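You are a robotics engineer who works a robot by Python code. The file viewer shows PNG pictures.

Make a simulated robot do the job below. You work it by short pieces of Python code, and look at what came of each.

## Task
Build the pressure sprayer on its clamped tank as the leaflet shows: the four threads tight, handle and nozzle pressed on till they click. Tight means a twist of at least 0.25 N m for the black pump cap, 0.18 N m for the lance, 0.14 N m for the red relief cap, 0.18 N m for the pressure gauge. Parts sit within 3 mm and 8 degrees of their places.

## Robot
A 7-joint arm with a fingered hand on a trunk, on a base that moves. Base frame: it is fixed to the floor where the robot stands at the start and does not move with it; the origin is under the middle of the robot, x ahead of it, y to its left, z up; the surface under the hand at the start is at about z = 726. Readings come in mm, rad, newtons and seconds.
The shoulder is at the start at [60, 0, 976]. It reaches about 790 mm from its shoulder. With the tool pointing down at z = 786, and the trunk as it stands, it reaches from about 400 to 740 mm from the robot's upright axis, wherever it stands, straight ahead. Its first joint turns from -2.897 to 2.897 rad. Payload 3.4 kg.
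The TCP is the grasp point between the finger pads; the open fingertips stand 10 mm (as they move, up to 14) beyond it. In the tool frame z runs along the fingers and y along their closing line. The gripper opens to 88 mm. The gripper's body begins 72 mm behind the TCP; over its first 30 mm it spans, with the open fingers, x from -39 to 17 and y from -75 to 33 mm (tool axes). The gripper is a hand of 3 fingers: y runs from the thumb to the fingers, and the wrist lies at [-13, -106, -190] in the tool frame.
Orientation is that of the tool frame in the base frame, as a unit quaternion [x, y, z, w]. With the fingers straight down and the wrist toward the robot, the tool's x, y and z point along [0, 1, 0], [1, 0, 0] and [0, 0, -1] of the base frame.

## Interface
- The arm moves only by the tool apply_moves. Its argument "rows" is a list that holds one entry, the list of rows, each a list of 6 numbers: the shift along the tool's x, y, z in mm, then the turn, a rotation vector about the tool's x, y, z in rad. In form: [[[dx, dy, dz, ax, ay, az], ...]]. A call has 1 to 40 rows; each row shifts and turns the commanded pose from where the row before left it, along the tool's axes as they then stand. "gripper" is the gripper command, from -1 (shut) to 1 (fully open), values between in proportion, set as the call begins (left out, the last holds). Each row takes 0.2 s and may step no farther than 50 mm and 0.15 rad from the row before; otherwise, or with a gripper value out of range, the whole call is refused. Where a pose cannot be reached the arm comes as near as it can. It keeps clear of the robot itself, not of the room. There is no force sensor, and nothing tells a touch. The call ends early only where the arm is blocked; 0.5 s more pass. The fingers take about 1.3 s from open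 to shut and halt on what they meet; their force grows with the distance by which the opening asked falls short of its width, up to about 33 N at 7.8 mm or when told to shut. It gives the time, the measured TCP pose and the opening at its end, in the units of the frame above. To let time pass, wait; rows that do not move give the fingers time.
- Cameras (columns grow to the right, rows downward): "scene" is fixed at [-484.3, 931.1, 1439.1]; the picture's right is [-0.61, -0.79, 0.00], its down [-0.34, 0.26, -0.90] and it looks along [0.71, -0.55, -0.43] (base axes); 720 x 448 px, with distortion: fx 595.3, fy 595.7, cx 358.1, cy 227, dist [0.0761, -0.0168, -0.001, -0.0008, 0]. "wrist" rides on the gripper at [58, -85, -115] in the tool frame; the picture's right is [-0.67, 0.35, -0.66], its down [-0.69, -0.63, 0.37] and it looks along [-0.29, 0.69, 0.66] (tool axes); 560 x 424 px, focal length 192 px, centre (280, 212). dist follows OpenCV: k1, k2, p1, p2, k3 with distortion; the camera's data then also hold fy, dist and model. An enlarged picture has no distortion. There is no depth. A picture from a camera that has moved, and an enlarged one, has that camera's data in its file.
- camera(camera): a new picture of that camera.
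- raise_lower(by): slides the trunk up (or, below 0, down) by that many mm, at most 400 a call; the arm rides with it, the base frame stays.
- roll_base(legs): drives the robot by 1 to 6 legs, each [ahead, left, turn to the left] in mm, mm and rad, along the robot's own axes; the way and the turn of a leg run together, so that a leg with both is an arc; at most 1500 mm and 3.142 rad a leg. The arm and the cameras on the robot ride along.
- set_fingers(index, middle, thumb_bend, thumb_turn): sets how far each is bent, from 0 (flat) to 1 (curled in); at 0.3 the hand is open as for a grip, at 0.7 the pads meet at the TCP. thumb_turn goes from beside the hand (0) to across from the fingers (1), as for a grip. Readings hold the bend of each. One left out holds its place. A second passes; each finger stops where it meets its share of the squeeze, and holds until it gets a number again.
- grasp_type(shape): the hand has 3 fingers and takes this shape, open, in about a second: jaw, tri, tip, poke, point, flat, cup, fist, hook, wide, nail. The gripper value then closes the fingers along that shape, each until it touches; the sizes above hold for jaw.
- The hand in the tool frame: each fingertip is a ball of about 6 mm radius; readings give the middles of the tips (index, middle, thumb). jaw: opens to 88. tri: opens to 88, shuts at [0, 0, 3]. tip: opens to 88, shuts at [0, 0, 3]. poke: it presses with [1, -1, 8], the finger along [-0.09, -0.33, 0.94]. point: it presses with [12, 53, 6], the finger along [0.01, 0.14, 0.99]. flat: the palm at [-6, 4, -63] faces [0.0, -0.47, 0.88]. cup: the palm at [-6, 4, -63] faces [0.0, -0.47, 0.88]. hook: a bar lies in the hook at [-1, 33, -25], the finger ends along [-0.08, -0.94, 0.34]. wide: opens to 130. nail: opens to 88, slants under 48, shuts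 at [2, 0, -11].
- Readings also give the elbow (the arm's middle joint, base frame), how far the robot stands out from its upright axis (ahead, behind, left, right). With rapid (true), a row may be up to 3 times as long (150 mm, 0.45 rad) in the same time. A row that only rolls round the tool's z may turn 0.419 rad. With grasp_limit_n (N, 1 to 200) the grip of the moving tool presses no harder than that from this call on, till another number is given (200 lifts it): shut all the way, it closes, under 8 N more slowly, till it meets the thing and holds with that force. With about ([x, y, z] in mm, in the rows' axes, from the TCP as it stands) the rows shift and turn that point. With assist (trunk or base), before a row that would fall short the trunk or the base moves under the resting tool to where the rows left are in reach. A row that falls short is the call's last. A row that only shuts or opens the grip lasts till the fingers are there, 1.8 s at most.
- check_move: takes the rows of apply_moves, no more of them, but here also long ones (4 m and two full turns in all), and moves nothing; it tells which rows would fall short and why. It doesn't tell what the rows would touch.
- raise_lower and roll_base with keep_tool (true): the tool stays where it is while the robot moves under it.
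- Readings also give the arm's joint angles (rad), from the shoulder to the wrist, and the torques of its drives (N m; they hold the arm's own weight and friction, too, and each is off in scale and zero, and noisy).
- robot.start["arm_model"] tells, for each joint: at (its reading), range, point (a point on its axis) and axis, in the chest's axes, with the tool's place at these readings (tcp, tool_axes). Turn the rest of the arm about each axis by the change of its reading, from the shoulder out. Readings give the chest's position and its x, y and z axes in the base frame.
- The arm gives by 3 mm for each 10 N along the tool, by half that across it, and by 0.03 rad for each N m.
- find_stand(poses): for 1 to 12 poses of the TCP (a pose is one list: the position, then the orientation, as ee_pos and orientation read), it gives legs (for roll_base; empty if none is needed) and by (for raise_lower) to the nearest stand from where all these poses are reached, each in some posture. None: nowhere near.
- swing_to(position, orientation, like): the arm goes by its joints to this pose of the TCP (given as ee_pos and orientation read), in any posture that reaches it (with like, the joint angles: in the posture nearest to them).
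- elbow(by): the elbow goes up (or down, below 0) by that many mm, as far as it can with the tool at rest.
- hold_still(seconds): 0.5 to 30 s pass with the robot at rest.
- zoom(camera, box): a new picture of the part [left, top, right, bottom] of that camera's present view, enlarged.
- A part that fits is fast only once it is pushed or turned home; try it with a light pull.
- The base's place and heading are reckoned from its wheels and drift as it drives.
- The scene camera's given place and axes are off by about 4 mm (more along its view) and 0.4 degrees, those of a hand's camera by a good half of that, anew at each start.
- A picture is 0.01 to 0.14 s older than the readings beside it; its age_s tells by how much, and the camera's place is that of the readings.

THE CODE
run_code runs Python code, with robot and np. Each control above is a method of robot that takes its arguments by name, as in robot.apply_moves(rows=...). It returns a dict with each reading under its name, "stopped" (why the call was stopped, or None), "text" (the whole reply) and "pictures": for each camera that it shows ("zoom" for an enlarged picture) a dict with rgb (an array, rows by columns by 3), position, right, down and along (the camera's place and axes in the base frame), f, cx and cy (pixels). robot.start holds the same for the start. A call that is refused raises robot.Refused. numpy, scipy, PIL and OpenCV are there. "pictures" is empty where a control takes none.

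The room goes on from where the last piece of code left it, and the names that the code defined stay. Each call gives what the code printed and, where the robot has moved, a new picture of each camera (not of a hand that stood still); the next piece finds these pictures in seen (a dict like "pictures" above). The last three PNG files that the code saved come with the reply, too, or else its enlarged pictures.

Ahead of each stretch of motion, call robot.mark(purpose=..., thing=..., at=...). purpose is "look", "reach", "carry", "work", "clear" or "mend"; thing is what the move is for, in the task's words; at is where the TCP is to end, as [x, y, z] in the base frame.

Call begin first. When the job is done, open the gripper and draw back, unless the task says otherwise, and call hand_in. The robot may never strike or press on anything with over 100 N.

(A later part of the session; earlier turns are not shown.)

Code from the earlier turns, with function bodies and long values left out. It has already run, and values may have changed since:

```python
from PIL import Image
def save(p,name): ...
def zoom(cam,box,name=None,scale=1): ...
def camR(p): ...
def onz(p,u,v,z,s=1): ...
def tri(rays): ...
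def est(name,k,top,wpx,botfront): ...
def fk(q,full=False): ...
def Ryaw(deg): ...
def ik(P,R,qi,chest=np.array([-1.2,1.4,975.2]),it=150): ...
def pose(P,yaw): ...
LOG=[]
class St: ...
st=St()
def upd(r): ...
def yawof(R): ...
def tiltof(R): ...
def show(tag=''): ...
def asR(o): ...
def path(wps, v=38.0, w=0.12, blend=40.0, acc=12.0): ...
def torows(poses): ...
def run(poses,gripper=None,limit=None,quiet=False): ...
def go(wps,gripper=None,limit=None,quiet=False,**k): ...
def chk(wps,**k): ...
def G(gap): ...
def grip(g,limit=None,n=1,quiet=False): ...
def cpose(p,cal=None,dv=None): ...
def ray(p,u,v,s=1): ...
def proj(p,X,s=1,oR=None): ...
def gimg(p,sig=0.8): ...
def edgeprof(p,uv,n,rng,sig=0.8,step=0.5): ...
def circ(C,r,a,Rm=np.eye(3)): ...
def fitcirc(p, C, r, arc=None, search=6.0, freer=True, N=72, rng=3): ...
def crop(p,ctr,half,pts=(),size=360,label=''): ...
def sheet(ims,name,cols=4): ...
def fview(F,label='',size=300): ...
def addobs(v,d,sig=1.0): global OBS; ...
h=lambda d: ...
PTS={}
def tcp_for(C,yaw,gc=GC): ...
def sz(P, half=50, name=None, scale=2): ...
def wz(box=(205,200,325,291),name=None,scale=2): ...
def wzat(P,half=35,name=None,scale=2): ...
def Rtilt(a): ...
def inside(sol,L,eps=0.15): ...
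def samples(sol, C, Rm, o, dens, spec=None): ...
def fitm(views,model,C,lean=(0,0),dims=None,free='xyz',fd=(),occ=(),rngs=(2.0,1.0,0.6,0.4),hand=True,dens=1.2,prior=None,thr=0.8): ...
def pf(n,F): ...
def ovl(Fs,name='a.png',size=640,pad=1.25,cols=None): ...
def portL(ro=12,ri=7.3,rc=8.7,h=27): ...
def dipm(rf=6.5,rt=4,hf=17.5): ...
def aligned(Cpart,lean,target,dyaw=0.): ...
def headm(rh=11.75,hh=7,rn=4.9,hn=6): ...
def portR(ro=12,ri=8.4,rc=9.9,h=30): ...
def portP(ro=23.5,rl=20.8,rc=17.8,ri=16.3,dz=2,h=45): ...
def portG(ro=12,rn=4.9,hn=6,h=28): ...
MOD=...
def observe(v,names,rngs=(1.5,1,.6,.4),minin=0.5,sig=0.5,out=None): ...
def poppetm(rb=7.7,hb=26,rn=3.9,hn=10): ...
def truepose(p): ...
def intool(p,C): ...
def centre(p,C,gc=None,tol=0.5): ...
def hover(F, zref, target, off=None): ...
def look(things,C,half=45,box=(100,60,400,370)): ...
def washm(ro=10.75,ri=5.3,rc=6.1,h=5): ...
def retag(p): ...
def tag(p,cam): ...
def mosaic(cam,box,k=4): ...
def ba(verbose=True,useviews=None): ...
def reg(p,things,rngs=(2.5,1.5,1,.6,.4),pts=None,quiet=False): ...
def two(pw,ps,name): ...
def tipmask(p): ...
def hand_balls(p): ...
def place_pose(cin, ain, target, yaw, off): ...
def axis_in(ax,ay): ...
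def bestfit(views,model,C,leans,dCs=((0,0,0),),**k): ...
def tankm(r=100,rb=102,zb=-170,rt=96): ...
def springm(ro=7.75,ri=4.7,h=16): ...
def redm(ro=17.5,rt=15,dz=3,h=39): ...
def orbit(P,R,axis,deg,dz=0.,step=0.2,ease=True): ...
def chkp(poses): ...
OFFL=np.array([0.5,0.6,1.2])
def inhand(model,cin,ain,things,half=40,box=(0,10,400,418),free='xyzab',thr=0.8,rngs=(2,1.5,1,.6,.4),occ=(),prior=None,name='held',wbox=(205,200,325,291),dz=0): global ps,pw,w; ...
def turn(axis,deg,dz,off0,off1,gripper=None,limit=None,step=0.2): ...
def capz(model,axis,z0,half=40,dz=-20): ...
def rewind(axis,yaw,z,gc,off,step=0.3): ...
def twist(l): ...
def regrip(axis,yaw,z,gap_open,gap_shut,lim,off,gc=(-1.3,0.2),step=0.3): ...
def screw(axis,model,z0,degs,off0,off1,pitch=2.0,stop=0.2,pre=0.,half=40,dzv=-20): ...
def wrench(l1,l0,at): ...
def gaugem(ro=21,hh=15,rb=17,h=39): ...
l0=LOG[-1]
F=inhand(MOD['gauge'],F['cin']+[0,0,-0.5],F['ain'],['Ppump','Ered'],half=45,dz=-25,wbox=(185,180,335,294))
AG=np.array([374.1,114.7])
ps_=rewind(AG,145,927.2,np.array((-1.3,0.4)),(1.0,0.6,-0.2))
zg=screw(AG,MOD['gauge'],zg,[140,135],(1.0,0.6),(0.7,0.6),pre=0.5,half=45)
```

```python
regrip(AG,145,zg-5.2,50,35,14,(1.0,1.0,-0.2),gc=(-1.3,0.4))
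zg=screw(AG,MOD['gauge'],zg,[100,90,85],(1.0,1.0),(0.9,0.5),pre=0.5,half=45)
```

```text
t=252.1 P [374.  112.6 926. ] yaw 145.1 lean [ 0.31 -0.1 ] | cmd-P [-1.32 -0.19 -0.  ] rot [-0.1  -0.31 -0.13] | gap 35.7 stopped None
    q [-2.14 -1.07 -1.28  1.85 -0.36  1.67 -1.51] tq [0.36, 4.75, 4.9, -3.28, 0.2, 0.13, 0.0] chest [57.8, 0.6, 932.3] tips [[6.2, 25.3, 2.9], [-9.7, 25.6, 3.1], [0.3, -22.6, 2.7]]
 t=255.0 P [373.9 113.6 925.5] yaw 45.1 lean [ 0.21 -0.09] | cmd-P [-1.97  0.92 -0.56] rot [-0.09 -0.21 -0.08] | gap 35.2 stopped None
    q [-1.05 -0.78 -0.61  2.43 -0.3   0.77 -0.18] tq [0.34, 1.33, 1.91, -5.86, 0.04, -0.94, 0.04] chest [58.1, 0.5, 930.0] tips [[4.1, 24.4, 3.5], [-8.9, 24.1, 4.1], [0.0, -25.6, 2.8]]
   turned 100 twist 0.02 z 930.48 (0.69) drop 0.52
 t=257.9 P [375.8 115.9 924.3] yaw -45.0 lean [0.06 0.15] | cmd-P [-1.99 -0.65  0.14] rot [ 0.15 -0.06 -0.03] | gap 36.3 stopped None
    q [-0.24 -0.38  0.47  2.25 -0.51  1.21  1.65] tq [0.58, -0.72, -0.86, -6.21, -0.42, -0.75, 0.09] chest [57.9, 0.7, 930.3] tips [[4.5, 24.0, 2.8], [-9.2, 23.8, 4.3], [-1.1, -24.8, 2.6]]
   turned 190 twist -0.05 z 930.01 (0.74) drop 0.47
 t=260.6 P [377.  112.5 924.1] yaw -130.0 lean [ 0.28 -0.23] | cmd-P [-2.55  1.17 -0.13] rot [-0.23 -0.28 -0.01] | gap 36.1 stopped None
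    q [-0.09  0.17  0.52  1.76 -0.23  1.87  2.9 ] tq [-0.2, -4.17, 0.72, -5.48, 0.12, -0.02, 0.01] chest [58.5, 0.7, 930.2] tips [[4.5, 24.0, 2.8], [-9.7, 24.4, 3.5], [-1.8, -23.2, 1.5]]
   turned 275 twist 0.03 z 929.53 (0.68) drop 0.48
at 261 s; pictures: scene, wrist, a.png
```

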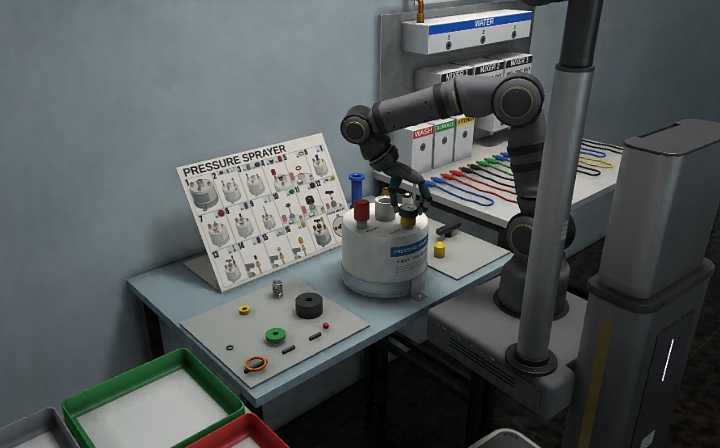

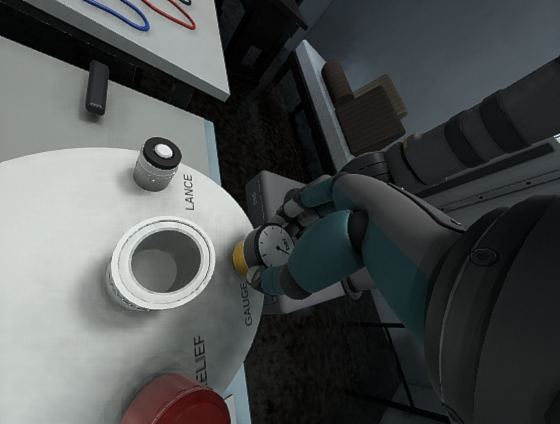

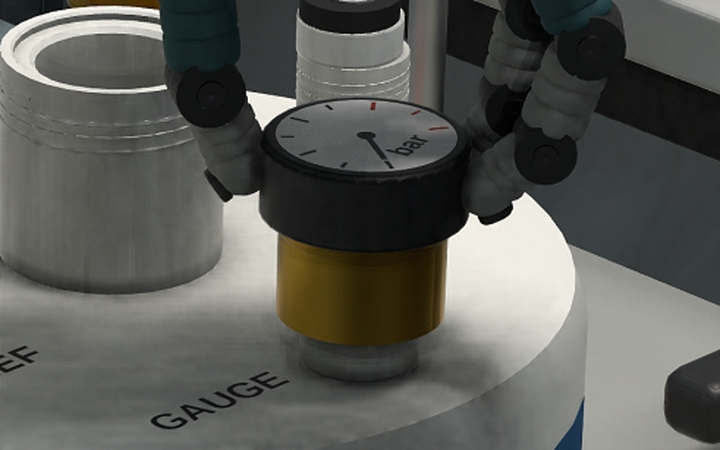

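```python
regrip(AG,145,zg-5.0,49,35,14,(1.2,0.8,-0.2),gc=(-1.3,0.4))
zg=screw(AG,MOD['gauge'],zg,[100,90,85],(1.2,0.8),(1.2,0.5),pre=0.3,half=45)
```

```text
t=267.3 P [374.4 113.2 923.9] yaw 144.9 lean [ 0.31 -0.1 ] | cmd-P [-1.92 -0.59  0.83] rot [-0.1  -0.31  0.08] | gap 36.2 stopped None
    q [-2.13 -1.06 -1.29  1.85 -0.35  1.66 -1.52] tq [0.4, 4.95, 4.57, -3.27, 0.19, 0.02, 0.03] chest [59.2, 0.4, 929.7] tips [[5.1, 25.7, 3.3], [-9.3, 24.6, 2.8], [-0.6, -23.4, 1.9]]
 t=270.2 P [373.8 115.9 922.8] yaw 45.2 lean [ 0.11 -0.04] | cmd-P [-2.1  -1.25  1.07] rot [-0.04 -0.11 -0.23] | gap 36.5 stopped None
    q [-1.05 -0.77 -0.61  2.44 -0.31  0.76 -0.18] tq [0.01, 1.23, 2.04, -5.37, 0.15, -0.98, 0.04] chest [57.6, -0.2, 930.2] tips [[4.8, 24.2, 2.9], [-8.9, 23.1, 3.4], [0.1, -25.4, 2.2]]
   turned 100 twist -0.01 z 929.06 (0.68) drop 0.46
 t=272.9 P [374.1 115.5 922.4] yaw -44.9 lean [0.17 0.19] | cmd-P [-0.56 -0.19  0.97] rot [ 0.19 -0.17 -0.13] | gap 35.9 stopped None
    q [-0.28 -0.37  0.45  2.26 -0.52  1.21  1.67] tq [0.16, -0.81, -0.54, -6.13, -0.35, -0.64, 0.1] chest [58.7, 1.0, 931.2] tips [[4.8, 24.2, 2.9], [-9.9, 23.9, 2.8], [0.3, -24.9, 2.0]]
   turned 190 twist -0.02 z 928.52 (0.75) drop 0.55
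 t=275.6 P [376.4 115.  922.1] yaw -129.9 lean [0.16 0.43] | cmd-P [-2.25 -1.33  0.8 ] rot [ 0.43 -0.16 -0.12] | gap 36.0 stopped None
    q [-0.13  0.17  0.49  1.76 -0.23  1.87  2.91] tq [-0.32, -4.08, 0.38, -6.21, -0.17, -0.36, 0.04] chest [58.9, 1.0, 931.2] tips [[5.9, 25.0, 2.7], [-8.7, 24.2, 4.4], [-0.1, -22.5, 1.4]]
   turned 275 twist 0.02 z 928.03 (0.69) drop 0.49
at 276 s; pictures: scene, wrist, a.png
```

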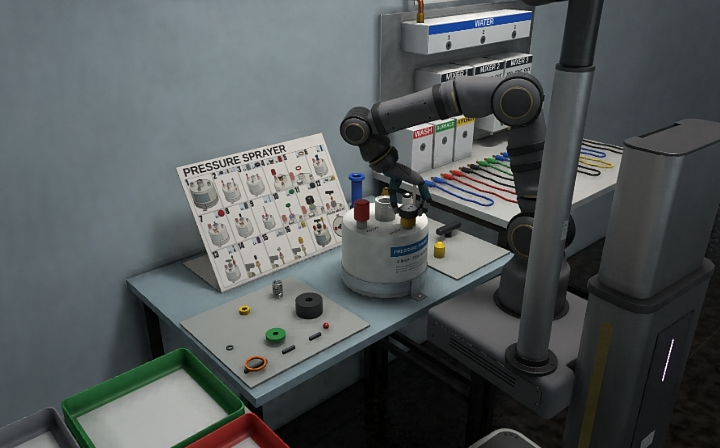

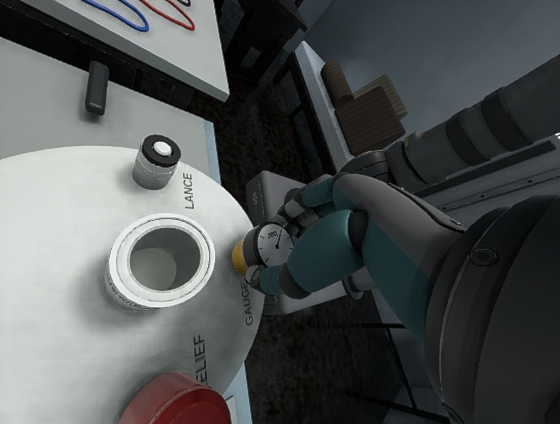

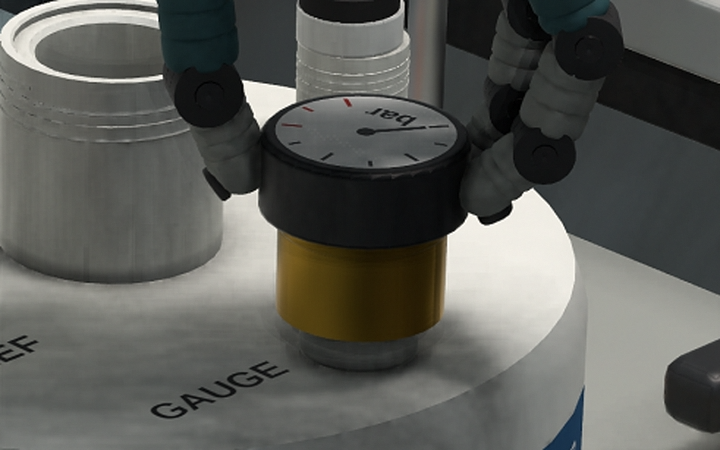

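```python
regrip(AG,145,zg-5.0,49,35,14,(1.2,0.8,-0.4),gc=(-1.3,0.4))
zg=screw(AG,MOD['gauge'],zg,[60,60,70,85],(1.2,0.8),(1.2,0.5),pre=0.2,half=45)
```

```text
t=282.2 P [374.1 114.  921. ] yaw 145.0 lean [ 0.05 -0.1 ] | cmd-P [-1.62 -1.39  2.43] rot [-0.1  -0.05 -0.03] | gap 37.7 stopped None
    q [-2.13 -1.06 -1.3   1.86 -0.35  1.65 -1.53] tq [0.51, 4.71, 5.0, -2.85, 0.25, -0.07, 0.01] chest [58.9, 0.7, 931.0] tips [[5.3, 25.2, 3.6], [-10.1, 24.3, 3.2], [0.4, -23.8, 2.4]]
 t=284.3 P [374.5 114.9 919.4] yaw 85.4 lean [0.12 0.11] | cmd-P [-2.93 -1.22  3.5 ] rot [ 0.11 -0.12 -0.41] | gap 36.3 stopped None
    q [-1.53 -0.9  -1.04  2.23 -0.27  1.04 -0.85] tq [0.21, 1.95, 4.25, -4.17, 0.58, -0.67, 0.15] chest [58.8, 0.5, 931.2] tips [[5.2, 23.8, 3.4], [-9.1, 24.6, 3.2], [-1.1, -25.7, 2.0]]
   turned 60 twist 0.14 z 927.96 (0.67) drop 0.07
 t=286.7 P [373.2 114.6 921. ] yaw 25.5 lean [ 0.25 -0.03] | cmd-P [-1.21  0.44  1.56] rot [-0.03 -0.25 -0.48] | gap 36.5 stopped None
    q [-0.79 -0.7  -0.31  2.49 -0.35  0.7   0.23] tq [0.32, 0.66, 1.11, -6.13, -0.09, -1.38, 0.12] chest [57.8, 0.1, 930.5] tips [[5.1, 23.7, 3.2], [-9.1, 24.6, 3.2], [0.4, -26.2, 2.7]]
   turned 120 twist 0.05 z 927.93 (0.67) drop 0.03
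 t=289.1 P [375.8 117.4 918.9] yaw -44.5 lean [ 0.15 -0.06] | cmd-P [-2.26 -2.09  3.28] rot [-0.06 -0.15 -0.54] | gap 37.4 stopped None
    q [-0.26 -0.37  0.46  2.26 -0.52  1.2   1.66] tq [0.26, -1.03, -0.62, -5.03, -0.2, 0.38, 0.11] chest [58.2, 1.4, 930.4] tips [[5.1, 23.7, 3.2], [-10.1, 25.2, 3.0], [-1.4, -25.2, 2.2]]
   turned 190 twist 0.17 z 927.93 (0.75) drop 0.00
 t=291.7 P [376.4 113.3 920.4] yaw -129.6 lean [0.16 0.43] | cmd-P [-2.25  0.37  1.3 ] rot [ 0.43 -0.16 -0.38] | gap 36.8 stopped None
    q [-0.11  0.17  0.51  1.77 -0.24  1.86  2.91] tq [-1.27, -4.08, 1.44, -5.69, 0.75, 0.21, 0.0] chest [58.5, 0.9, 930.4] tips [[5.0, 23.9, 3.0], [-9.1, 26.3, 3.1], [0.5, -24.4, 1.8]]
   turned 275 twist 0.13 z 927.80 (0.61) drop 0.13
at 292 s; pictures: scene, wrist, a.png
```

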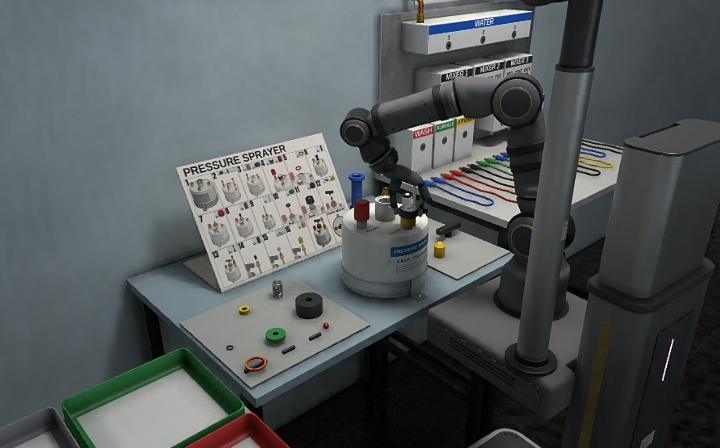

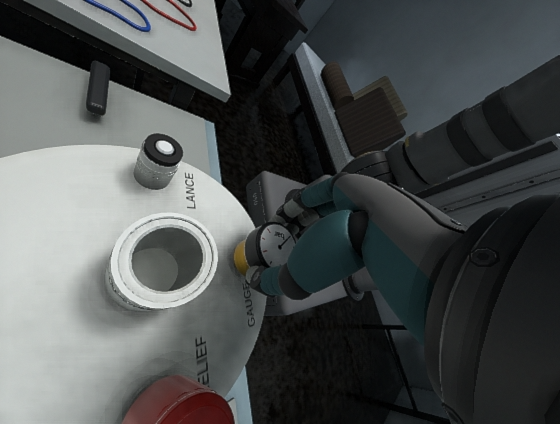

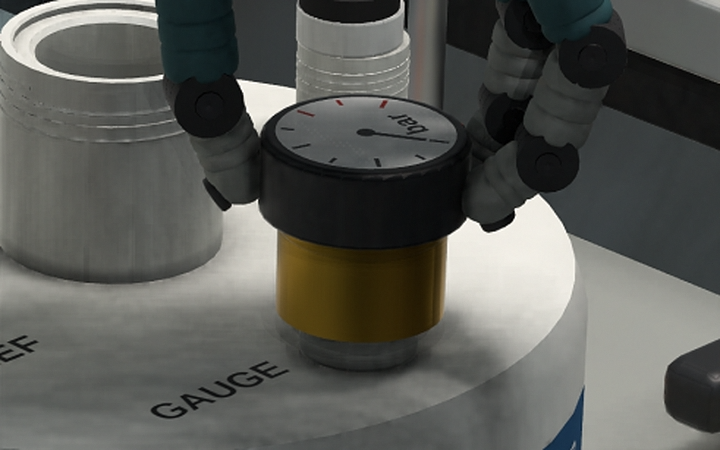

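```python
regrip(AG,85,922.8,49,30,26,(1.5,0.8,-0.6),gc=(-1.3,0.4))
l0=LOG[-1];print(twist(l0))
def dial():
    p=sz(np.r_[AG,920],32);return p
d0=dial()
turn(AG,-30,0,(1.5,0.8),(1.5,0.8));print(twist(st.r),wrench(LOG[-1],l0,st.P));d1=dial()
sheet([Image.fromarray(p['rgb']) for p in (d0,d1)],'a.png',2)
```

```text
t=297.9 P [373.6 114.  920. ] yaw 84.8 lean [ 0.11 -0.01] | cmd-P [-2.33 -0.39  3.4 ] rot [-0.   -0.11  0.16] | gap 31.0 stopped None
    q [-1.54 -0.92 -1.04  2.23 -0.3   1.04 -0.83] tq [-0.08, 2.45, 3.61, -3.94, 0.28, -0.22, 0.01] chest [58.3, 0.9, 930.6] tips [[5.4, 22.9, 3.8], [-9.8, 23.2, 2.9], [-0.2, -24.0, 2.7]]
(np.float64(-0.01820538302283307), array([0.39, 0.02, 0.02]))
 t=299.2 P [371.  116.1 920.2] yaw 55.6 lean [0.14 0.08] | cmd-P [ 0.31 -1.78  3.2 ] rot [ 0.07 -0.14 -0.56] | gap 32.1 stopped None
    q [-1.18 -0.81 -0.74  2.4  -0.29  0.8  -0.38] tq [1.3, 1.78, 1.84, -5.79, -0.23, -1.34, 0.19] chest [57.7, 1.0, 930.7] tips [[7.2, 22.0, 4.6], [-9.6, 24.3, 3.0], [-3.2, -25.4, 2.4]]
(np.float64(0.31111855107316255), array([ 0.5 , -1.14, -0.73])) (array([ 6.74, -3.16, -1.83,  0.9 ,  0.07, -0.07]), array([1.99, 1.1 , 1.03, 0.26, 0.39, 0.19]))
at 299 s; pictures: scene, wrist, a.png
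```

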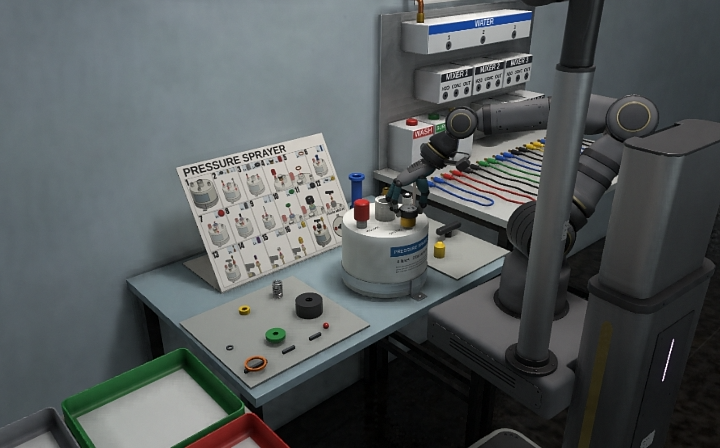

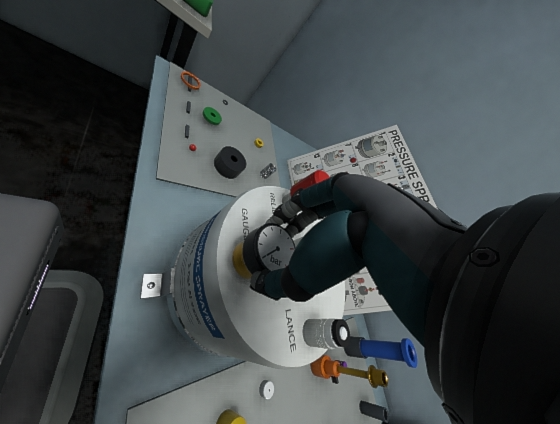

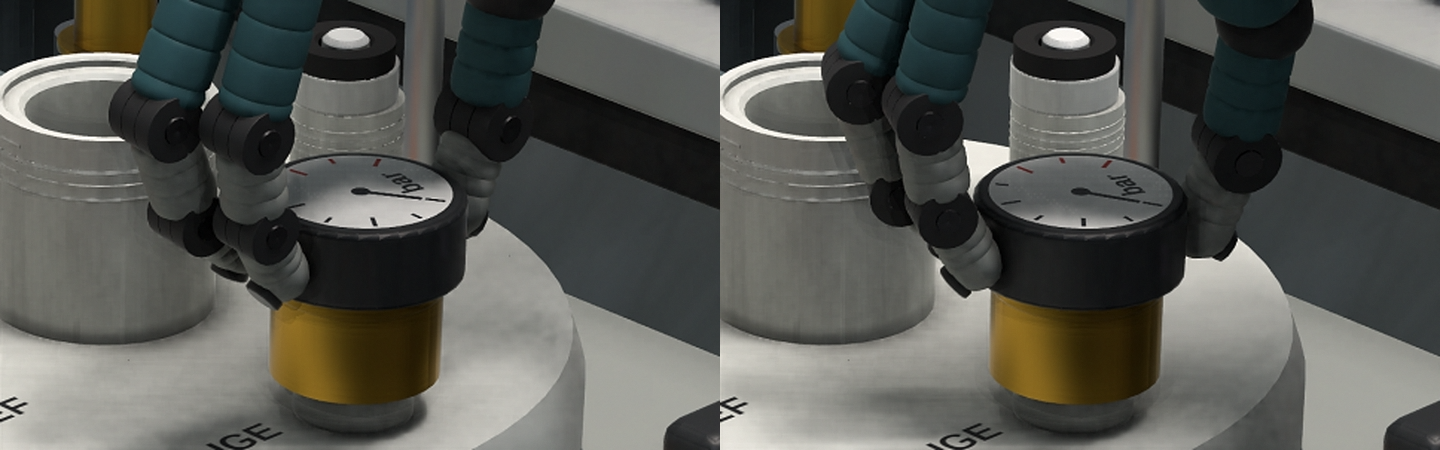

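```python
zg,inl,_=capz(MOD['gauge'],AG,927.8,45);print(zg,inl)
PTS['Egauge']=np.r_[AG,zg];MOD['Egauge']=MOD['gauge']
robot.mark(purpose='clear',thing='pressure gauge',at=[372,116,965])
grip(G(56),limit=20)
RG=PTS['ring'].copy()
T=tcp_for(RG-[0,0,2.0],27,np.array([-1.1,0.4,3.0]))-OFFL
wps=[(st.cP+[0,0,45],55,20),((345,300,950),40),(T+[0,0,70],27),(T+[0,0,22],27,20)]
chk(wps)
```

```text
927.8844175600727 0.72
 t=300.4 P [373.  115.1 919.7] yaw 55.1 lean [-0. -0.] | cmd-P [-1.69 -0.78  3.7 ] rot [ 0.    0.   -0.09] | gap 56.2 stopped None
    q [-1.17 -0.81 -0.74  2.41 -0.29  0.8  -0.37] tq [0.11, 1.31, 2.21, -4.94, 0.11, -0.58, 0.0] chest [58.2, 0.9, 930.6] tips [[4.8, 34.2, 4.0], [-9.7, 32.6, 2.8], [-0.7, -35.4, 2.6]]
19 every row is in reach
fingertips at the last pose, as now bent (base frame): [[363.0, 548.0, 754.0], [369.0, 535.0, 755.0], [304.0, 512.0, 755.0]]
at 300 s; pictures: scene, wrist, 902_zoom.png
```

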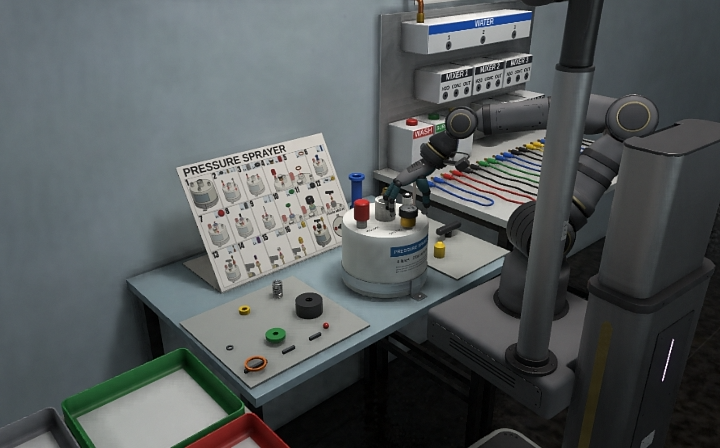

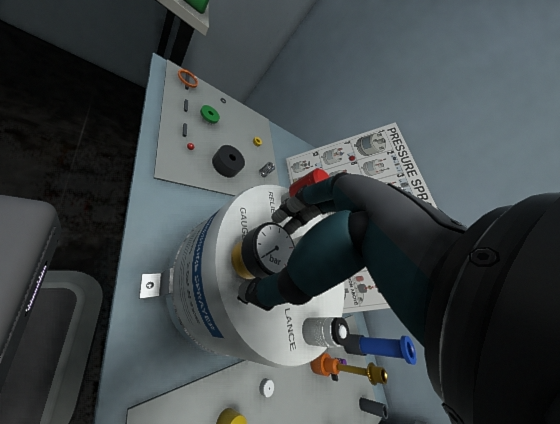

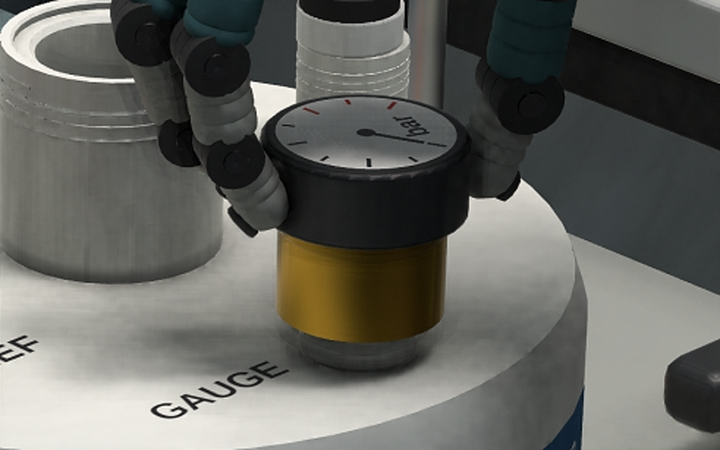

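```python
w=mosaic('wrist',(0,10,400,418));reg(w,['Ered','Egauge','cap','green','yellow','ring'])
for l in LOG[-40:]: print(round(l['time'],1),l['ee_pos'],l['chest position'],l['trunk travel left (down, up)'])
p=sz(st.P,45,'a.png')
```

```text
reg ['Ered 0.79', 'Egauge 0.63', 'cap 0.75', 'green 0.79', 'yellow 0.64', 'ring 0.53'] res 1.8 true-ee [0.85 1.02 0.07] true-cmd [ 2.54  1.8  -3.63] [-0.06  0.16  0.22]
207.2 [441.7, 196.9, 930.3] [59.1, 2.2, 976.3] [-449.0, 141.0]
208.6 [441.1, 192.5, 930.3] [58.8, 0.9, 976.2] [-449.0, 141.0]
213.1 [395.2, -155.2, 833.2] [58.6, 0.2, 975.8] [-449.0, 141.0]
214.3 [395.5, -155.8, 788.9] [58.6, -0.1, 932.3] [-404.0, 186.0]
215.3 [394.1, -157.5, 761.1] [58.6, -0.2, 932.4] [-404.0, 186.0]
217.0 [394.0, -157.5, 761.0] [58.6, -0.2, 932.4] [-404.0, 186.0]
222.0 [373.8, 111.1, 947.3] [58.9, 1.2, 929.9] [-404.0, 186.0]
223.3 [373.9, 112.0, 938.2] [58.9, 1.2, 929.9] [-404.0, 186.0]
224.3 [373.7, 113.2, 929.7] [59.0, 1.0, 929.8] [-404.0, 186.0]
225.4 [373.4, 111.5, 927.6] [58.7, 0.9, 929.9] [-404.0, 186.0]
231.4 [376.5, 113.7, 926.2] [58.0, 1.3, 930.0] [-404.0, 186.0]
232.7 [376.6, 113.6, 926.2] [58.0, 1.3, 930.1] [-404.0, 186.0]
236.8 [373.9, 115.3, 927.4] [58.2, 0.9, 930.5] [-404.0, 186.0]
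238.3 [373.9, 115.1, 927.3] [58.9, 1.4, 931.5] [-404.0, 186.0]
241.9 [373.6, 115.1, 927.8] [57.9, 1.1, 931.1] [-404.0, 186.0]
245.3 [376.3, 113.1, 926.0] [58.1, 1.4, 931.1] [-404.0, 186.0]
246.4 [377.7, 114.7, 925.8] [58.4, 1.5, 931.1] [-404.0, 186.0]
250.6 [374.2, 112.6, 926.3] [57.9, 0.6, 932.3] [-404.0, 186.0]
252.1 [374.0, 112.6, 926.0] [57.8, 0.6, 932.3] [-404.0, 186.0]
255.0 [373.9, 113.6, 925.5] [58.1, 0.5, 930.0] [-404.0, 186.0]
257.9 [375.8, 115.9, 924.3] [57.9, 0.7, 930.3] [-404.0, 186.0]
260.6 [377.0, 112.5, 924.1] [58.5, 0.7, 930.2] [-404.0, 186.0]
261.7 [377.1, 114.8, 923.9] [58.6, 1.0, 930.3] [-404.0, 186.0]
265.8 [374.8, 113.0, 923.9] [59.3, 0.4, 929.7] [-404.0, 186.0]
267.3 [374.4, 113.2, 923.9] [59.2, 0.4, 929.7] [-404.0, 186.0]
270.2 [373.8, 115.9, 922.8] [57.6, -0.2, 930.2] [-404.0, 186.0]
272.9 [374.1, 115.5, 922.4] [58.7, 1.0, 931.2] [-404.0, 186.0]
275.6 [376.4, 115.0, 922.1] [58.9, 1.0, 931.2] [-404.0, 186.0]
276.7 [377.8, 115.8, 921.1] [58.4, -0.1, 931.9] [-404.0, 186.0]
280.9 [374.2, 113.8, 921.3] [59.0, 0.7, 931.0] [-404.0, 186.0]
282.2 [374.1, 114.0, 921.0] [58.9, 0.7, 931.0] [-404.0, 186.0]
284.3 [374.5, 114.9, 919.4] [58.8, 0.5, 931.2] [-404.0, 186.0]
286.7 [373.2, 114.6, 921.0] [57.8, 0.1, 930.5] [-404.0, 186.0]
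289.1 [375.8, 117.4, 918.9] [58.2, 1.4, 930.4] [-404.0, 186.0]
291.7 [376.4, 113.3, 920.4] [58.5, 0.9, 930.4] [-404.0, 186.0]
292.8 [376.9, 116.0, 920.1] [58.4, 1.5, 930.4] [-404.0, 186.0]
296.4 [373.4, 114.0, 920.0] [58.3, 0.9, 930.6] [-404.0, 186.0]
297.9 [373.6, 114.0, 920.0] [58.3, 0.9, 930.6] [-404.0, 186.0]
299.2 [371.0, 116.1, 920.2] [57.7, 1.0, 930.7] [-404.0, 186.0]
300.4 [373.0, 115.1, 919.7] [58.2, 0.9, 930.6] [-404.0, 186.0]
at 300 s; pictures: a.png
```

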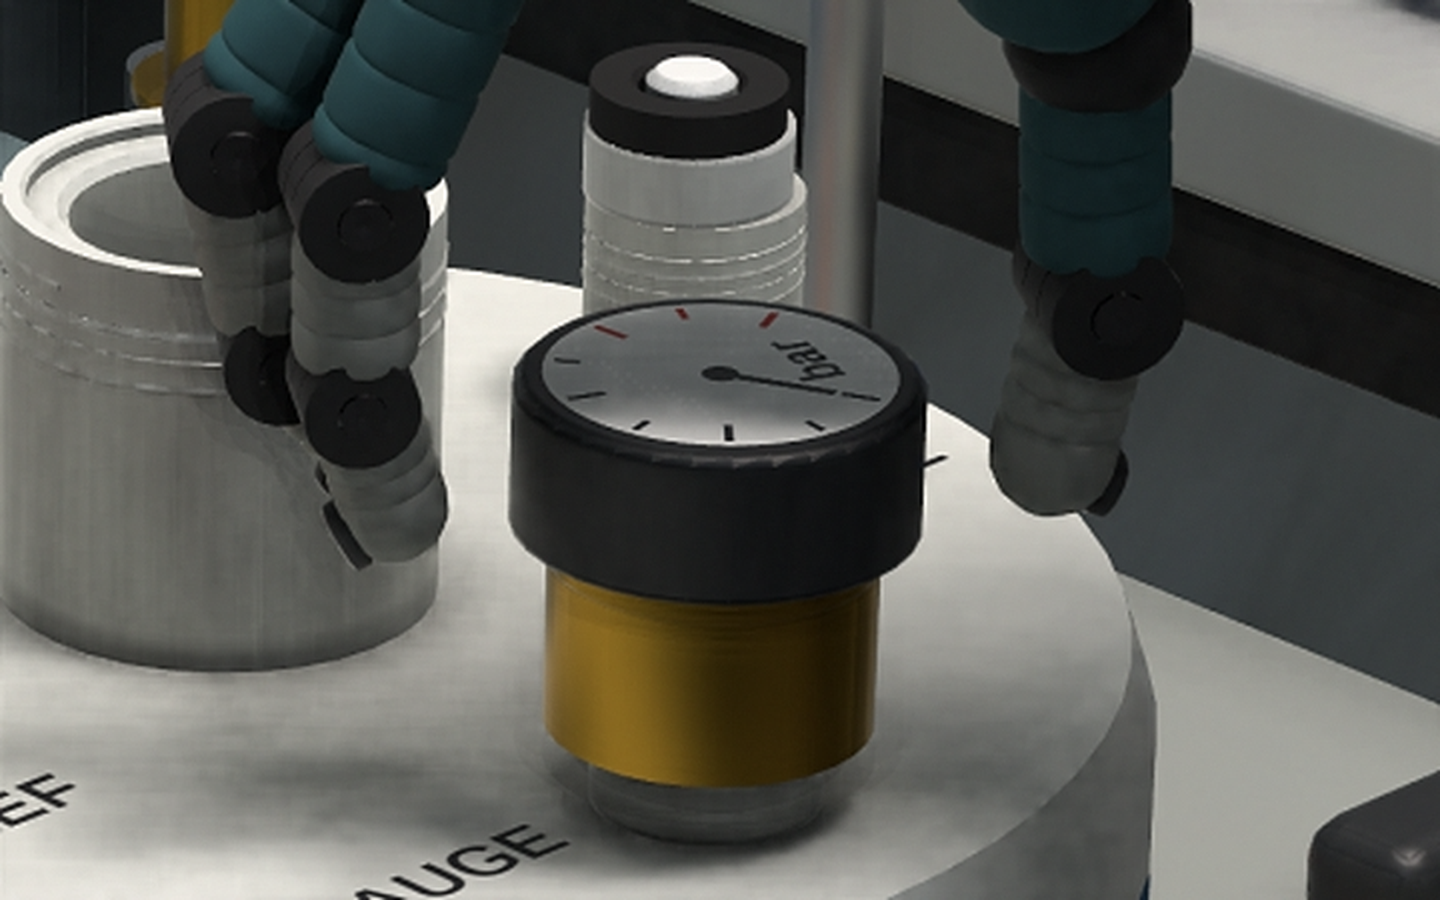

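```python
wps=[(st.cP+[0,0,48],55,20),((345,300,953),40),(T+[0,0,70],27),(T+[0,0,24],27,20)]
robot.mark(purpose='reach',thing='orange ring',at=T.tolist())
go(wps,gripper=G(54))
w=mosaic('wrist',(0,10,400,418));reg(w,['cap','green','yellow','Ered'])
pw=wz((190,185,340,299));pw['dv']=w['dv'];ps=sz(RG,35)
F=fitm([pw,ps],MOD['ring'],RG,free='xyzab');pf('ring',F);print(intool(pw,F['C']));ovl([F],'a.png');save(w,'b.png')
```

```text
t=304.7 P [334.  529.  759.8] yaw 27.3 lean [0.16 0.04] | cmd-P [-0.4  -1.21  2.95] rot [ 0.04 -0.16 -0.33] | gap 53.9 stopped None
    q [-1.35  0.77 -0.06  1.38 -0.72  0.66  1.35] tq [-0.28, -7.86, -0.71, -4.8, -0.27, -0.31, 0.05] chest [59.7, 1.7, 930.6] tips [[4.7, 31.2, 4.5], [-9.7, 32.6, 2.8], [0.0, -32.3, 2.6]]
reg ['cap 0.77', 'green 0.95', 'yellow 0.00'] res 0.3 true-ee [ 0.31 -0.07  0.11] true-cmd [ 0.71  1.14 -2.84] [0.08 0.21 0.41]
ring C [334.38 527.82 739.5 ] lean [0.12 0.  ] {} inl [0.74, 0.71]
[-1.07 -0.39 20.41]
at 305 s; pictures: scene, wrist, a.png, b.png
```

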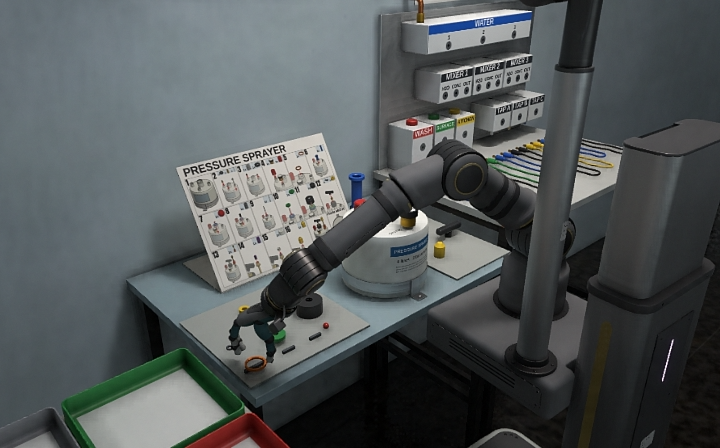

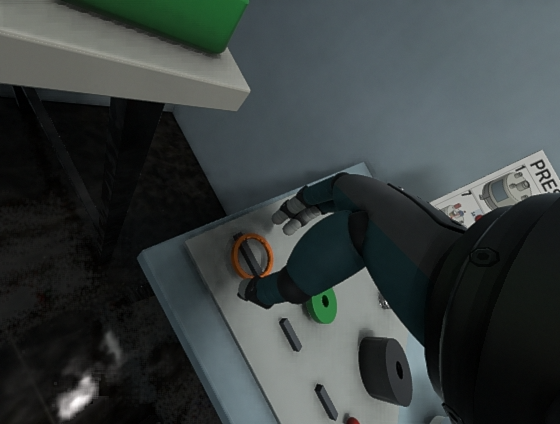

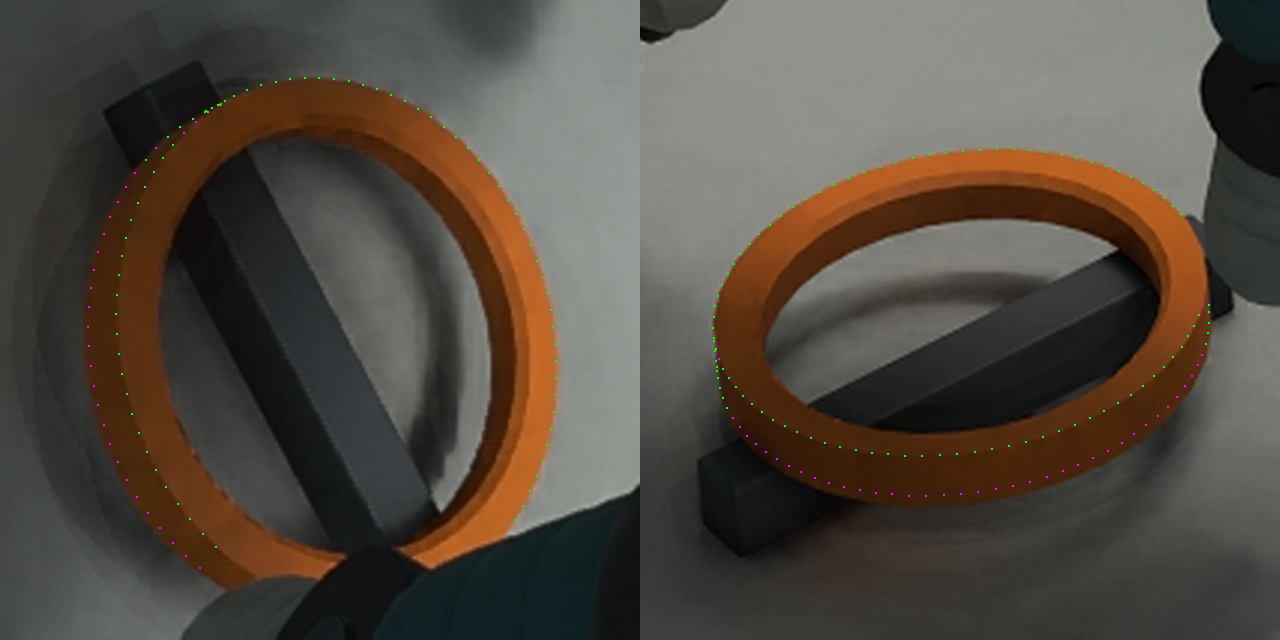

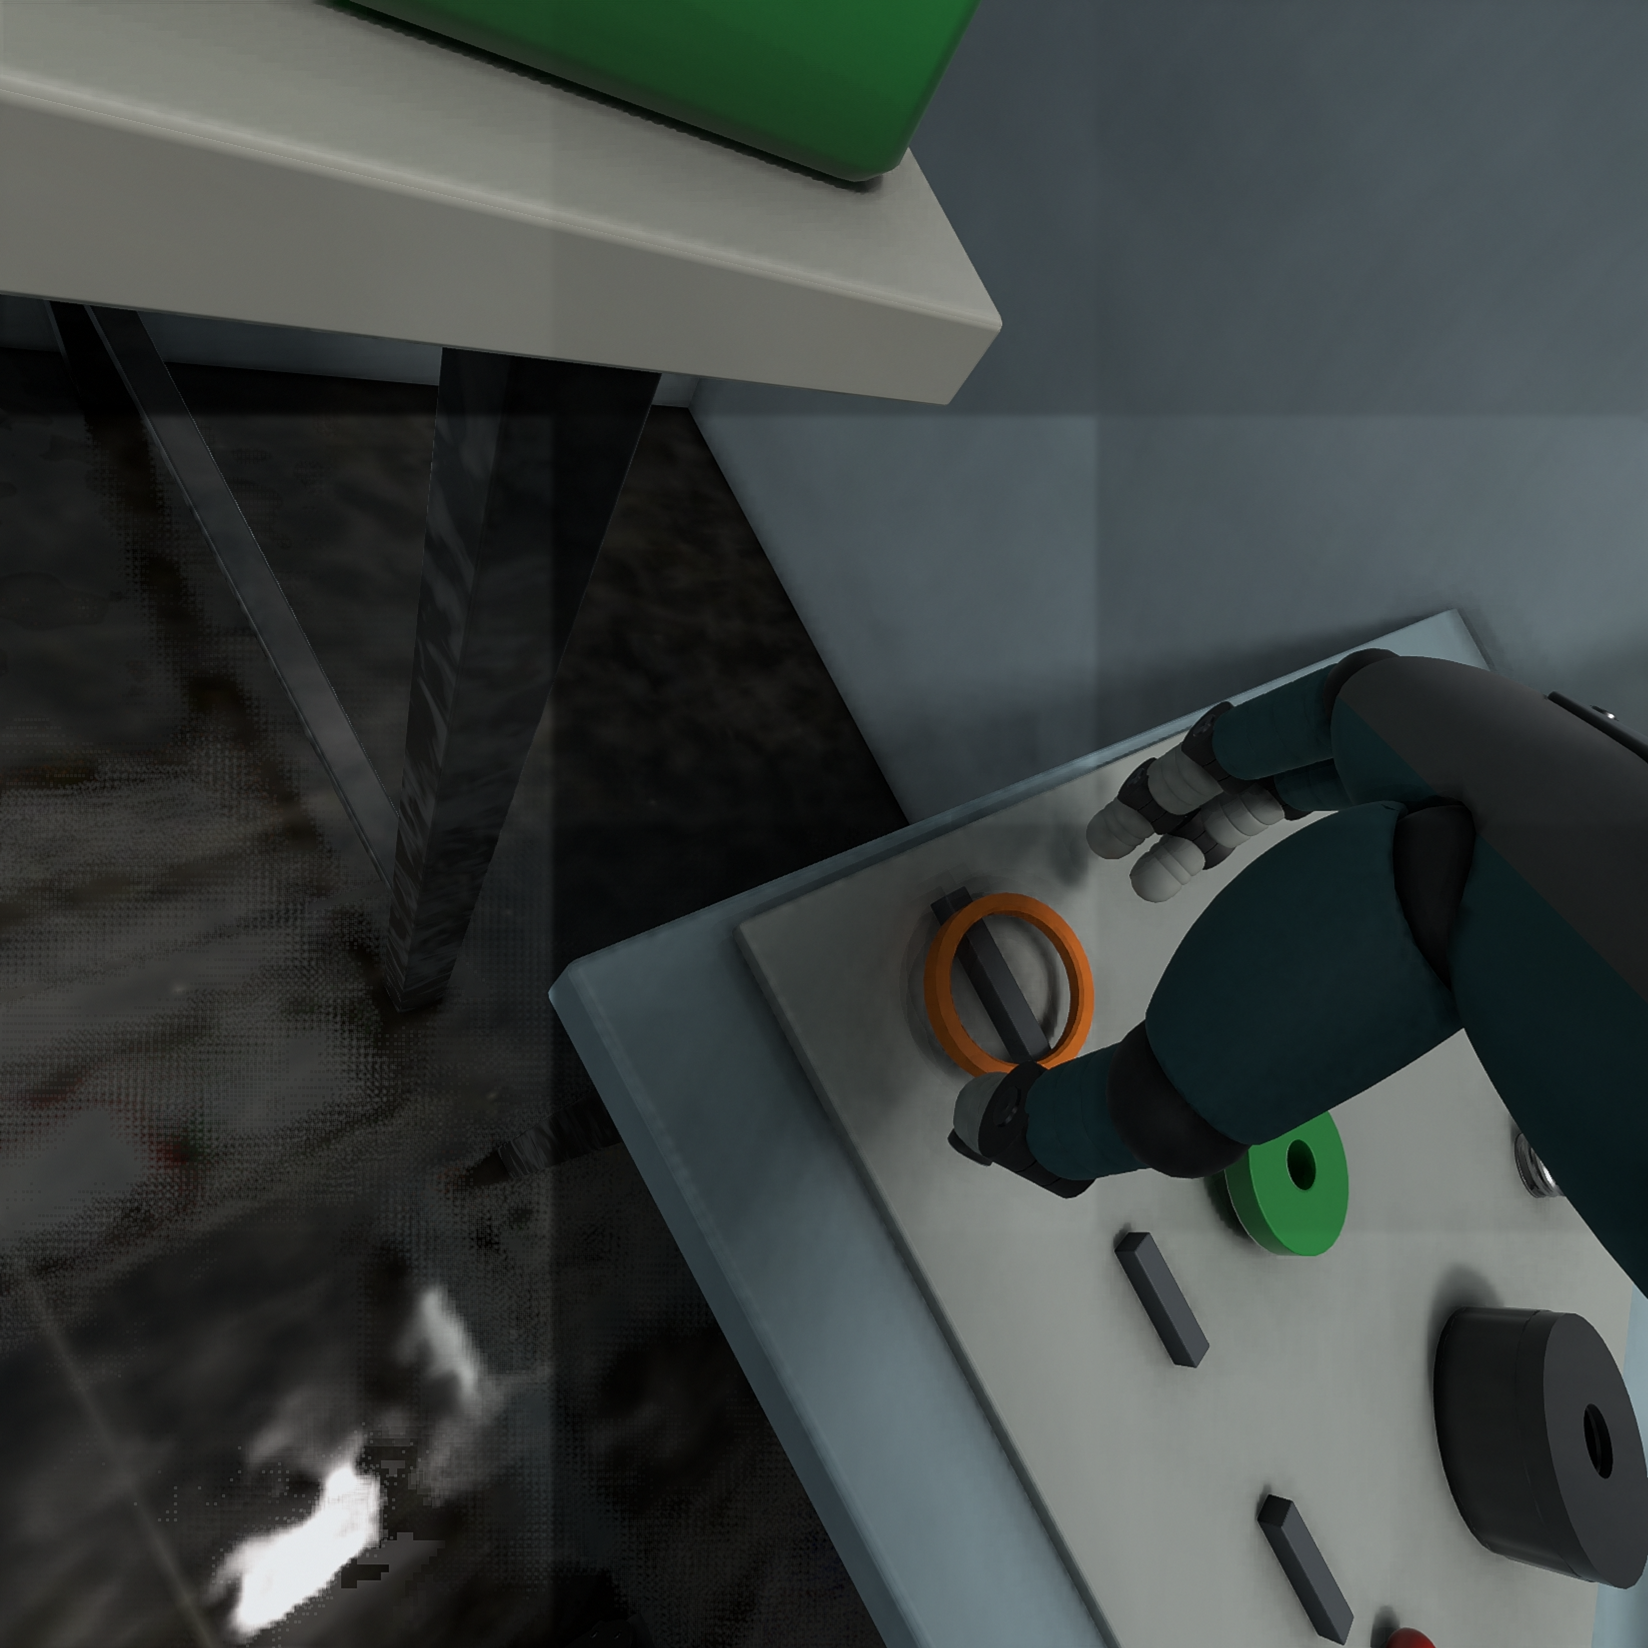

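```python
st.cP=st.cP+np.array([0.3,0.5,-4.0])
def ringm(ro=19.9,ri=15.8,h=5): return [(ri+0.8,ro,-0.8,0,'ts'),(ri,ro,-h+0.8,-0.8,'isj'),(ri+0.8,ro,-h,-h+0.8,'b')]
F2=fitm([pw,ps],ringm,F['C'],dims=dict(ro=19.9,ri=15.8,h=5),fd=('ro','ri','h'),free='xyz');pf('ring',F2)
MOD['ring']=F2['sol'];ci=intool(pw,F2['C']);print(ci)
d=st.cR@(ci-np.array([-1.1,0.4,0.7]))
go([(st.cP+d,27,10)],quiet=True)
pw2=wz((190,185,340,299));pw2['dv']=np.zeros(6);ps2=sz(F2['C'],35)
w=mosaic('wrist',(0,10,400,418));reg(w,['cap','green']);pw2['dv']=w['dv']
F3=fitm([pw2,ps2],MOD['ring'],F2['C'],free='xyz');pf('ring',F3);print(intool(pw2,F3['C']));show();ovl([F2],'b.png');ovl([F3],'a.png',pad=1.6)
```

```text
ring C [334.52 527.79 739.41] lean [0. 0.] {'ro': 19.88, 'ri': 16.21, 'h': 4.94} inl [0.96, 0.98]
[-1.17 -0.29 20.5 ]
reg ['green 0.79'] res 0.1 true-ee [ 0.11 -0.04  0.68] true-cmd [0.79 0.34 1.13] [0.03 0.24 0.35]
ring C [334.55 527.72 739.34] lean [0. 0.] {} inl [0.93, 0.96]
[-0.68  0.15  0.74]
 t=305.8 P [334.  528.3 739.4] yaw 27.3 lean [0.16 0.04] | cmd-P [-0.68 -0.38 -0.45] rot [ 0.04 -0.16 -0.33] | gap 53.9 stopped None
    q [-1.36  0.81 -0.08  1.39 -0.74  0.62  1.39] tq [-0.08, -7.86, -0.94, -4.88, -0.26, -0.33, 0.04] chest [59.7, 1.8, 930.6] tips [[4.7, 31.2, 4.5], [-9.7, 32.6, 2.8], [0.0, -32.3, 2.6]]
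at 306 s; pictures: scene, wrist, b.png, a.png
```

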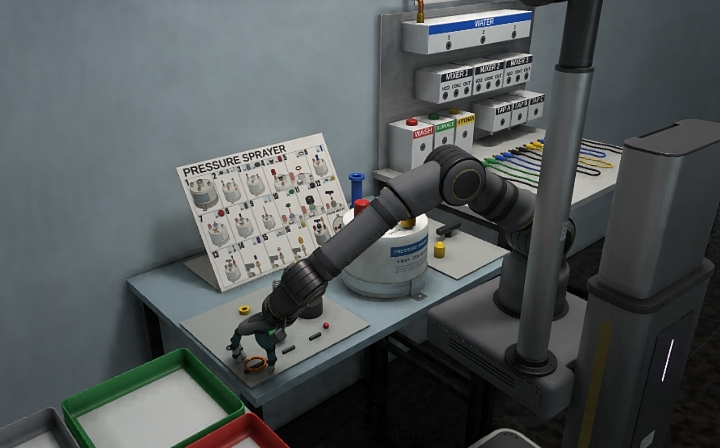

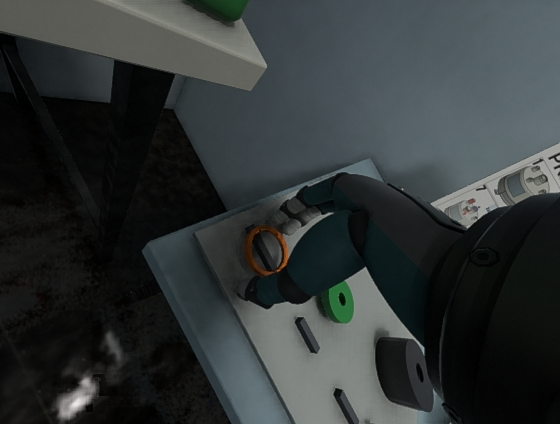

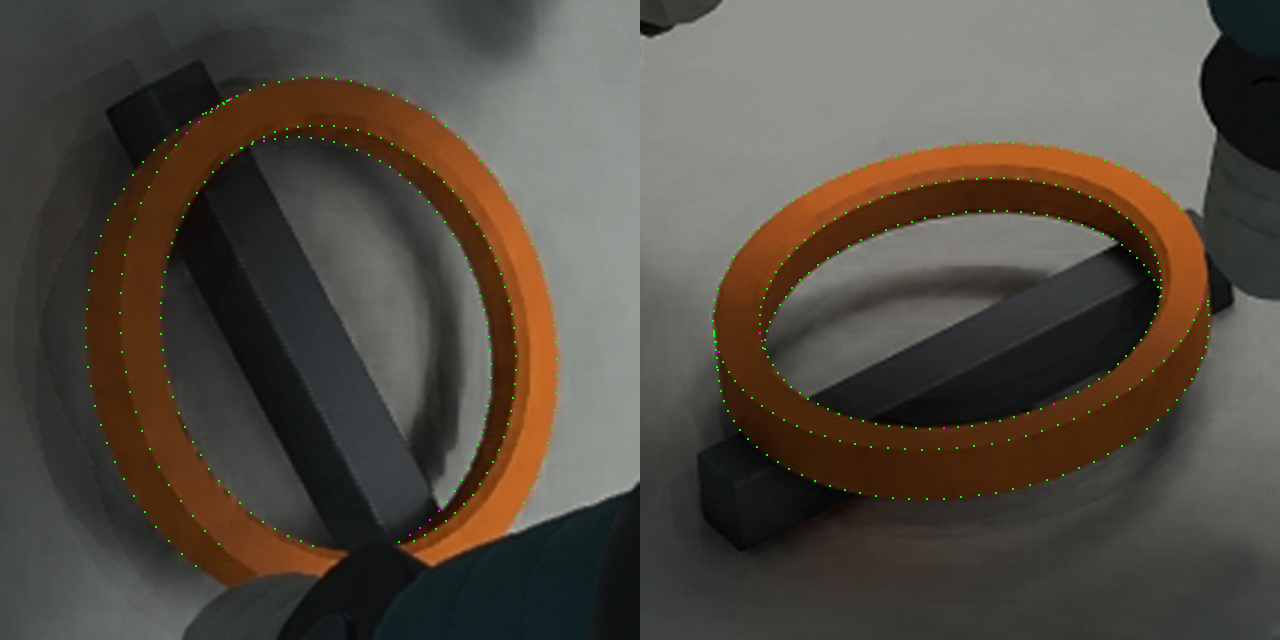

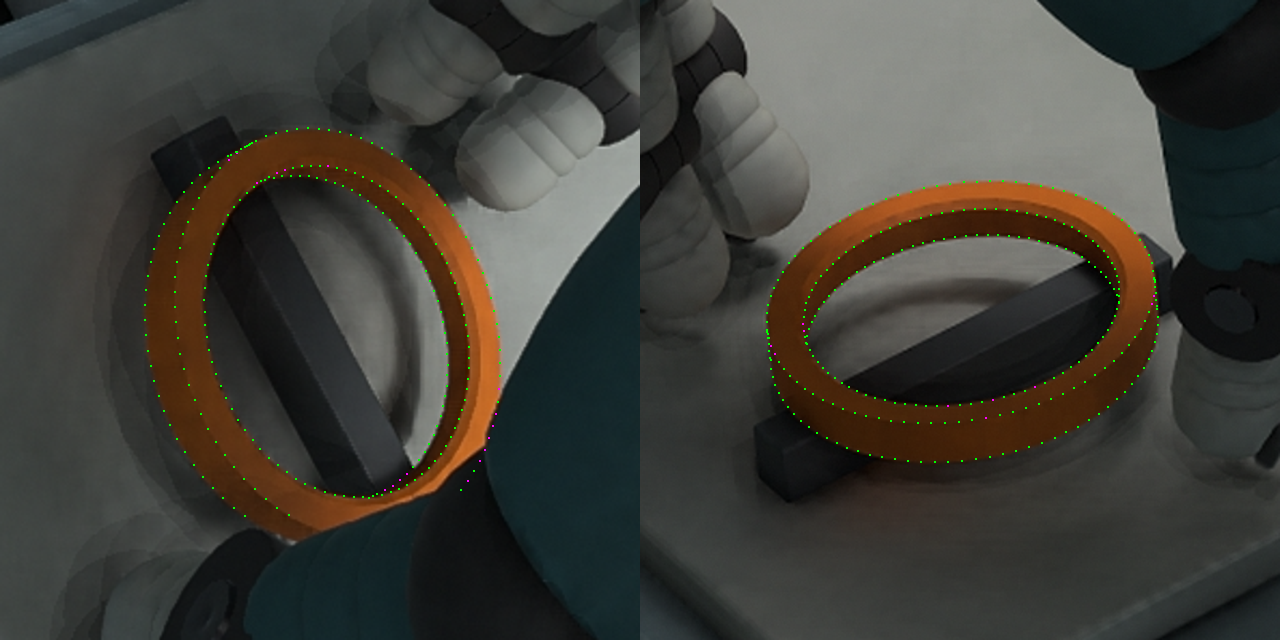

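```python
grip(G(34.8),limit=8)
robot.mark(purpose='carry',thing='orange ring',at=[445.6,119.1,935])
go([(st.cP+[0,0,12],27,8)])
F=inhand(MOD['ring'],(-1.3,0.5,0.8),(0,0,-1),['cap','green'],half=35,wbox=(190,185,340,299));ovl([F],'a.png',pad=1.6)
```

```text
t=307.5 P [334.  528.3 739.3] yaw 27.3 lean [0.16 0.04] | cmd-P [-0.68 -0.38 -0.35] rot [ 0.04 -0.16 -0.33] | gap 33.5 stopped None
    q [-1.36  0.81 -0.08  1.39 -0.74  0.62  1.39] tq [0.31, -8.04, -0.45, -5.08, -0.18, -0.22, 0.01] chest [59.7, 1.7, 930.6] tips [[5.2, 22.8, 2.9], [-8.9, 22.9, 4.1], [0.0, -25.1, 3.6]]
 t=308.4 P [334.8 528.8 751.4] yaw 27.3 lean [0.16 0.04] | cmd-P [-1.48 -0.88 -0.45] rot [ 0.04 -0.16 -0.33] | gap 33.9 stopped None
    q [-1.35  0.79 -0.07  1.38 -0.73  0.64  1.36] tq [0.38, -8.54, -0.46, -5.42, -0.16, -0.1, -0.01] chest [59.7, 1.7, 930.6] tips [[5.8, 23.4, 4.1], [-9.5, 22.9, 4.1], [0.8, -25.5, 3.1]]
reg ['cap 0.87', 'green 0.82'] res 0.2 true-ee [ 0.2  -0.42 -0.3 ] true-cmd [1.68 0.47 0.15] [0.01 0.17 0.34]
held C [334.1  527.22 750.72] lean [-0.19 -0.72] {} inl [0.87, 0.9]
   in tool [-0.62 -1.33  0.38] [-0.47 -0.64]
at 308 s; pictures: scene, wrist, a.png
```

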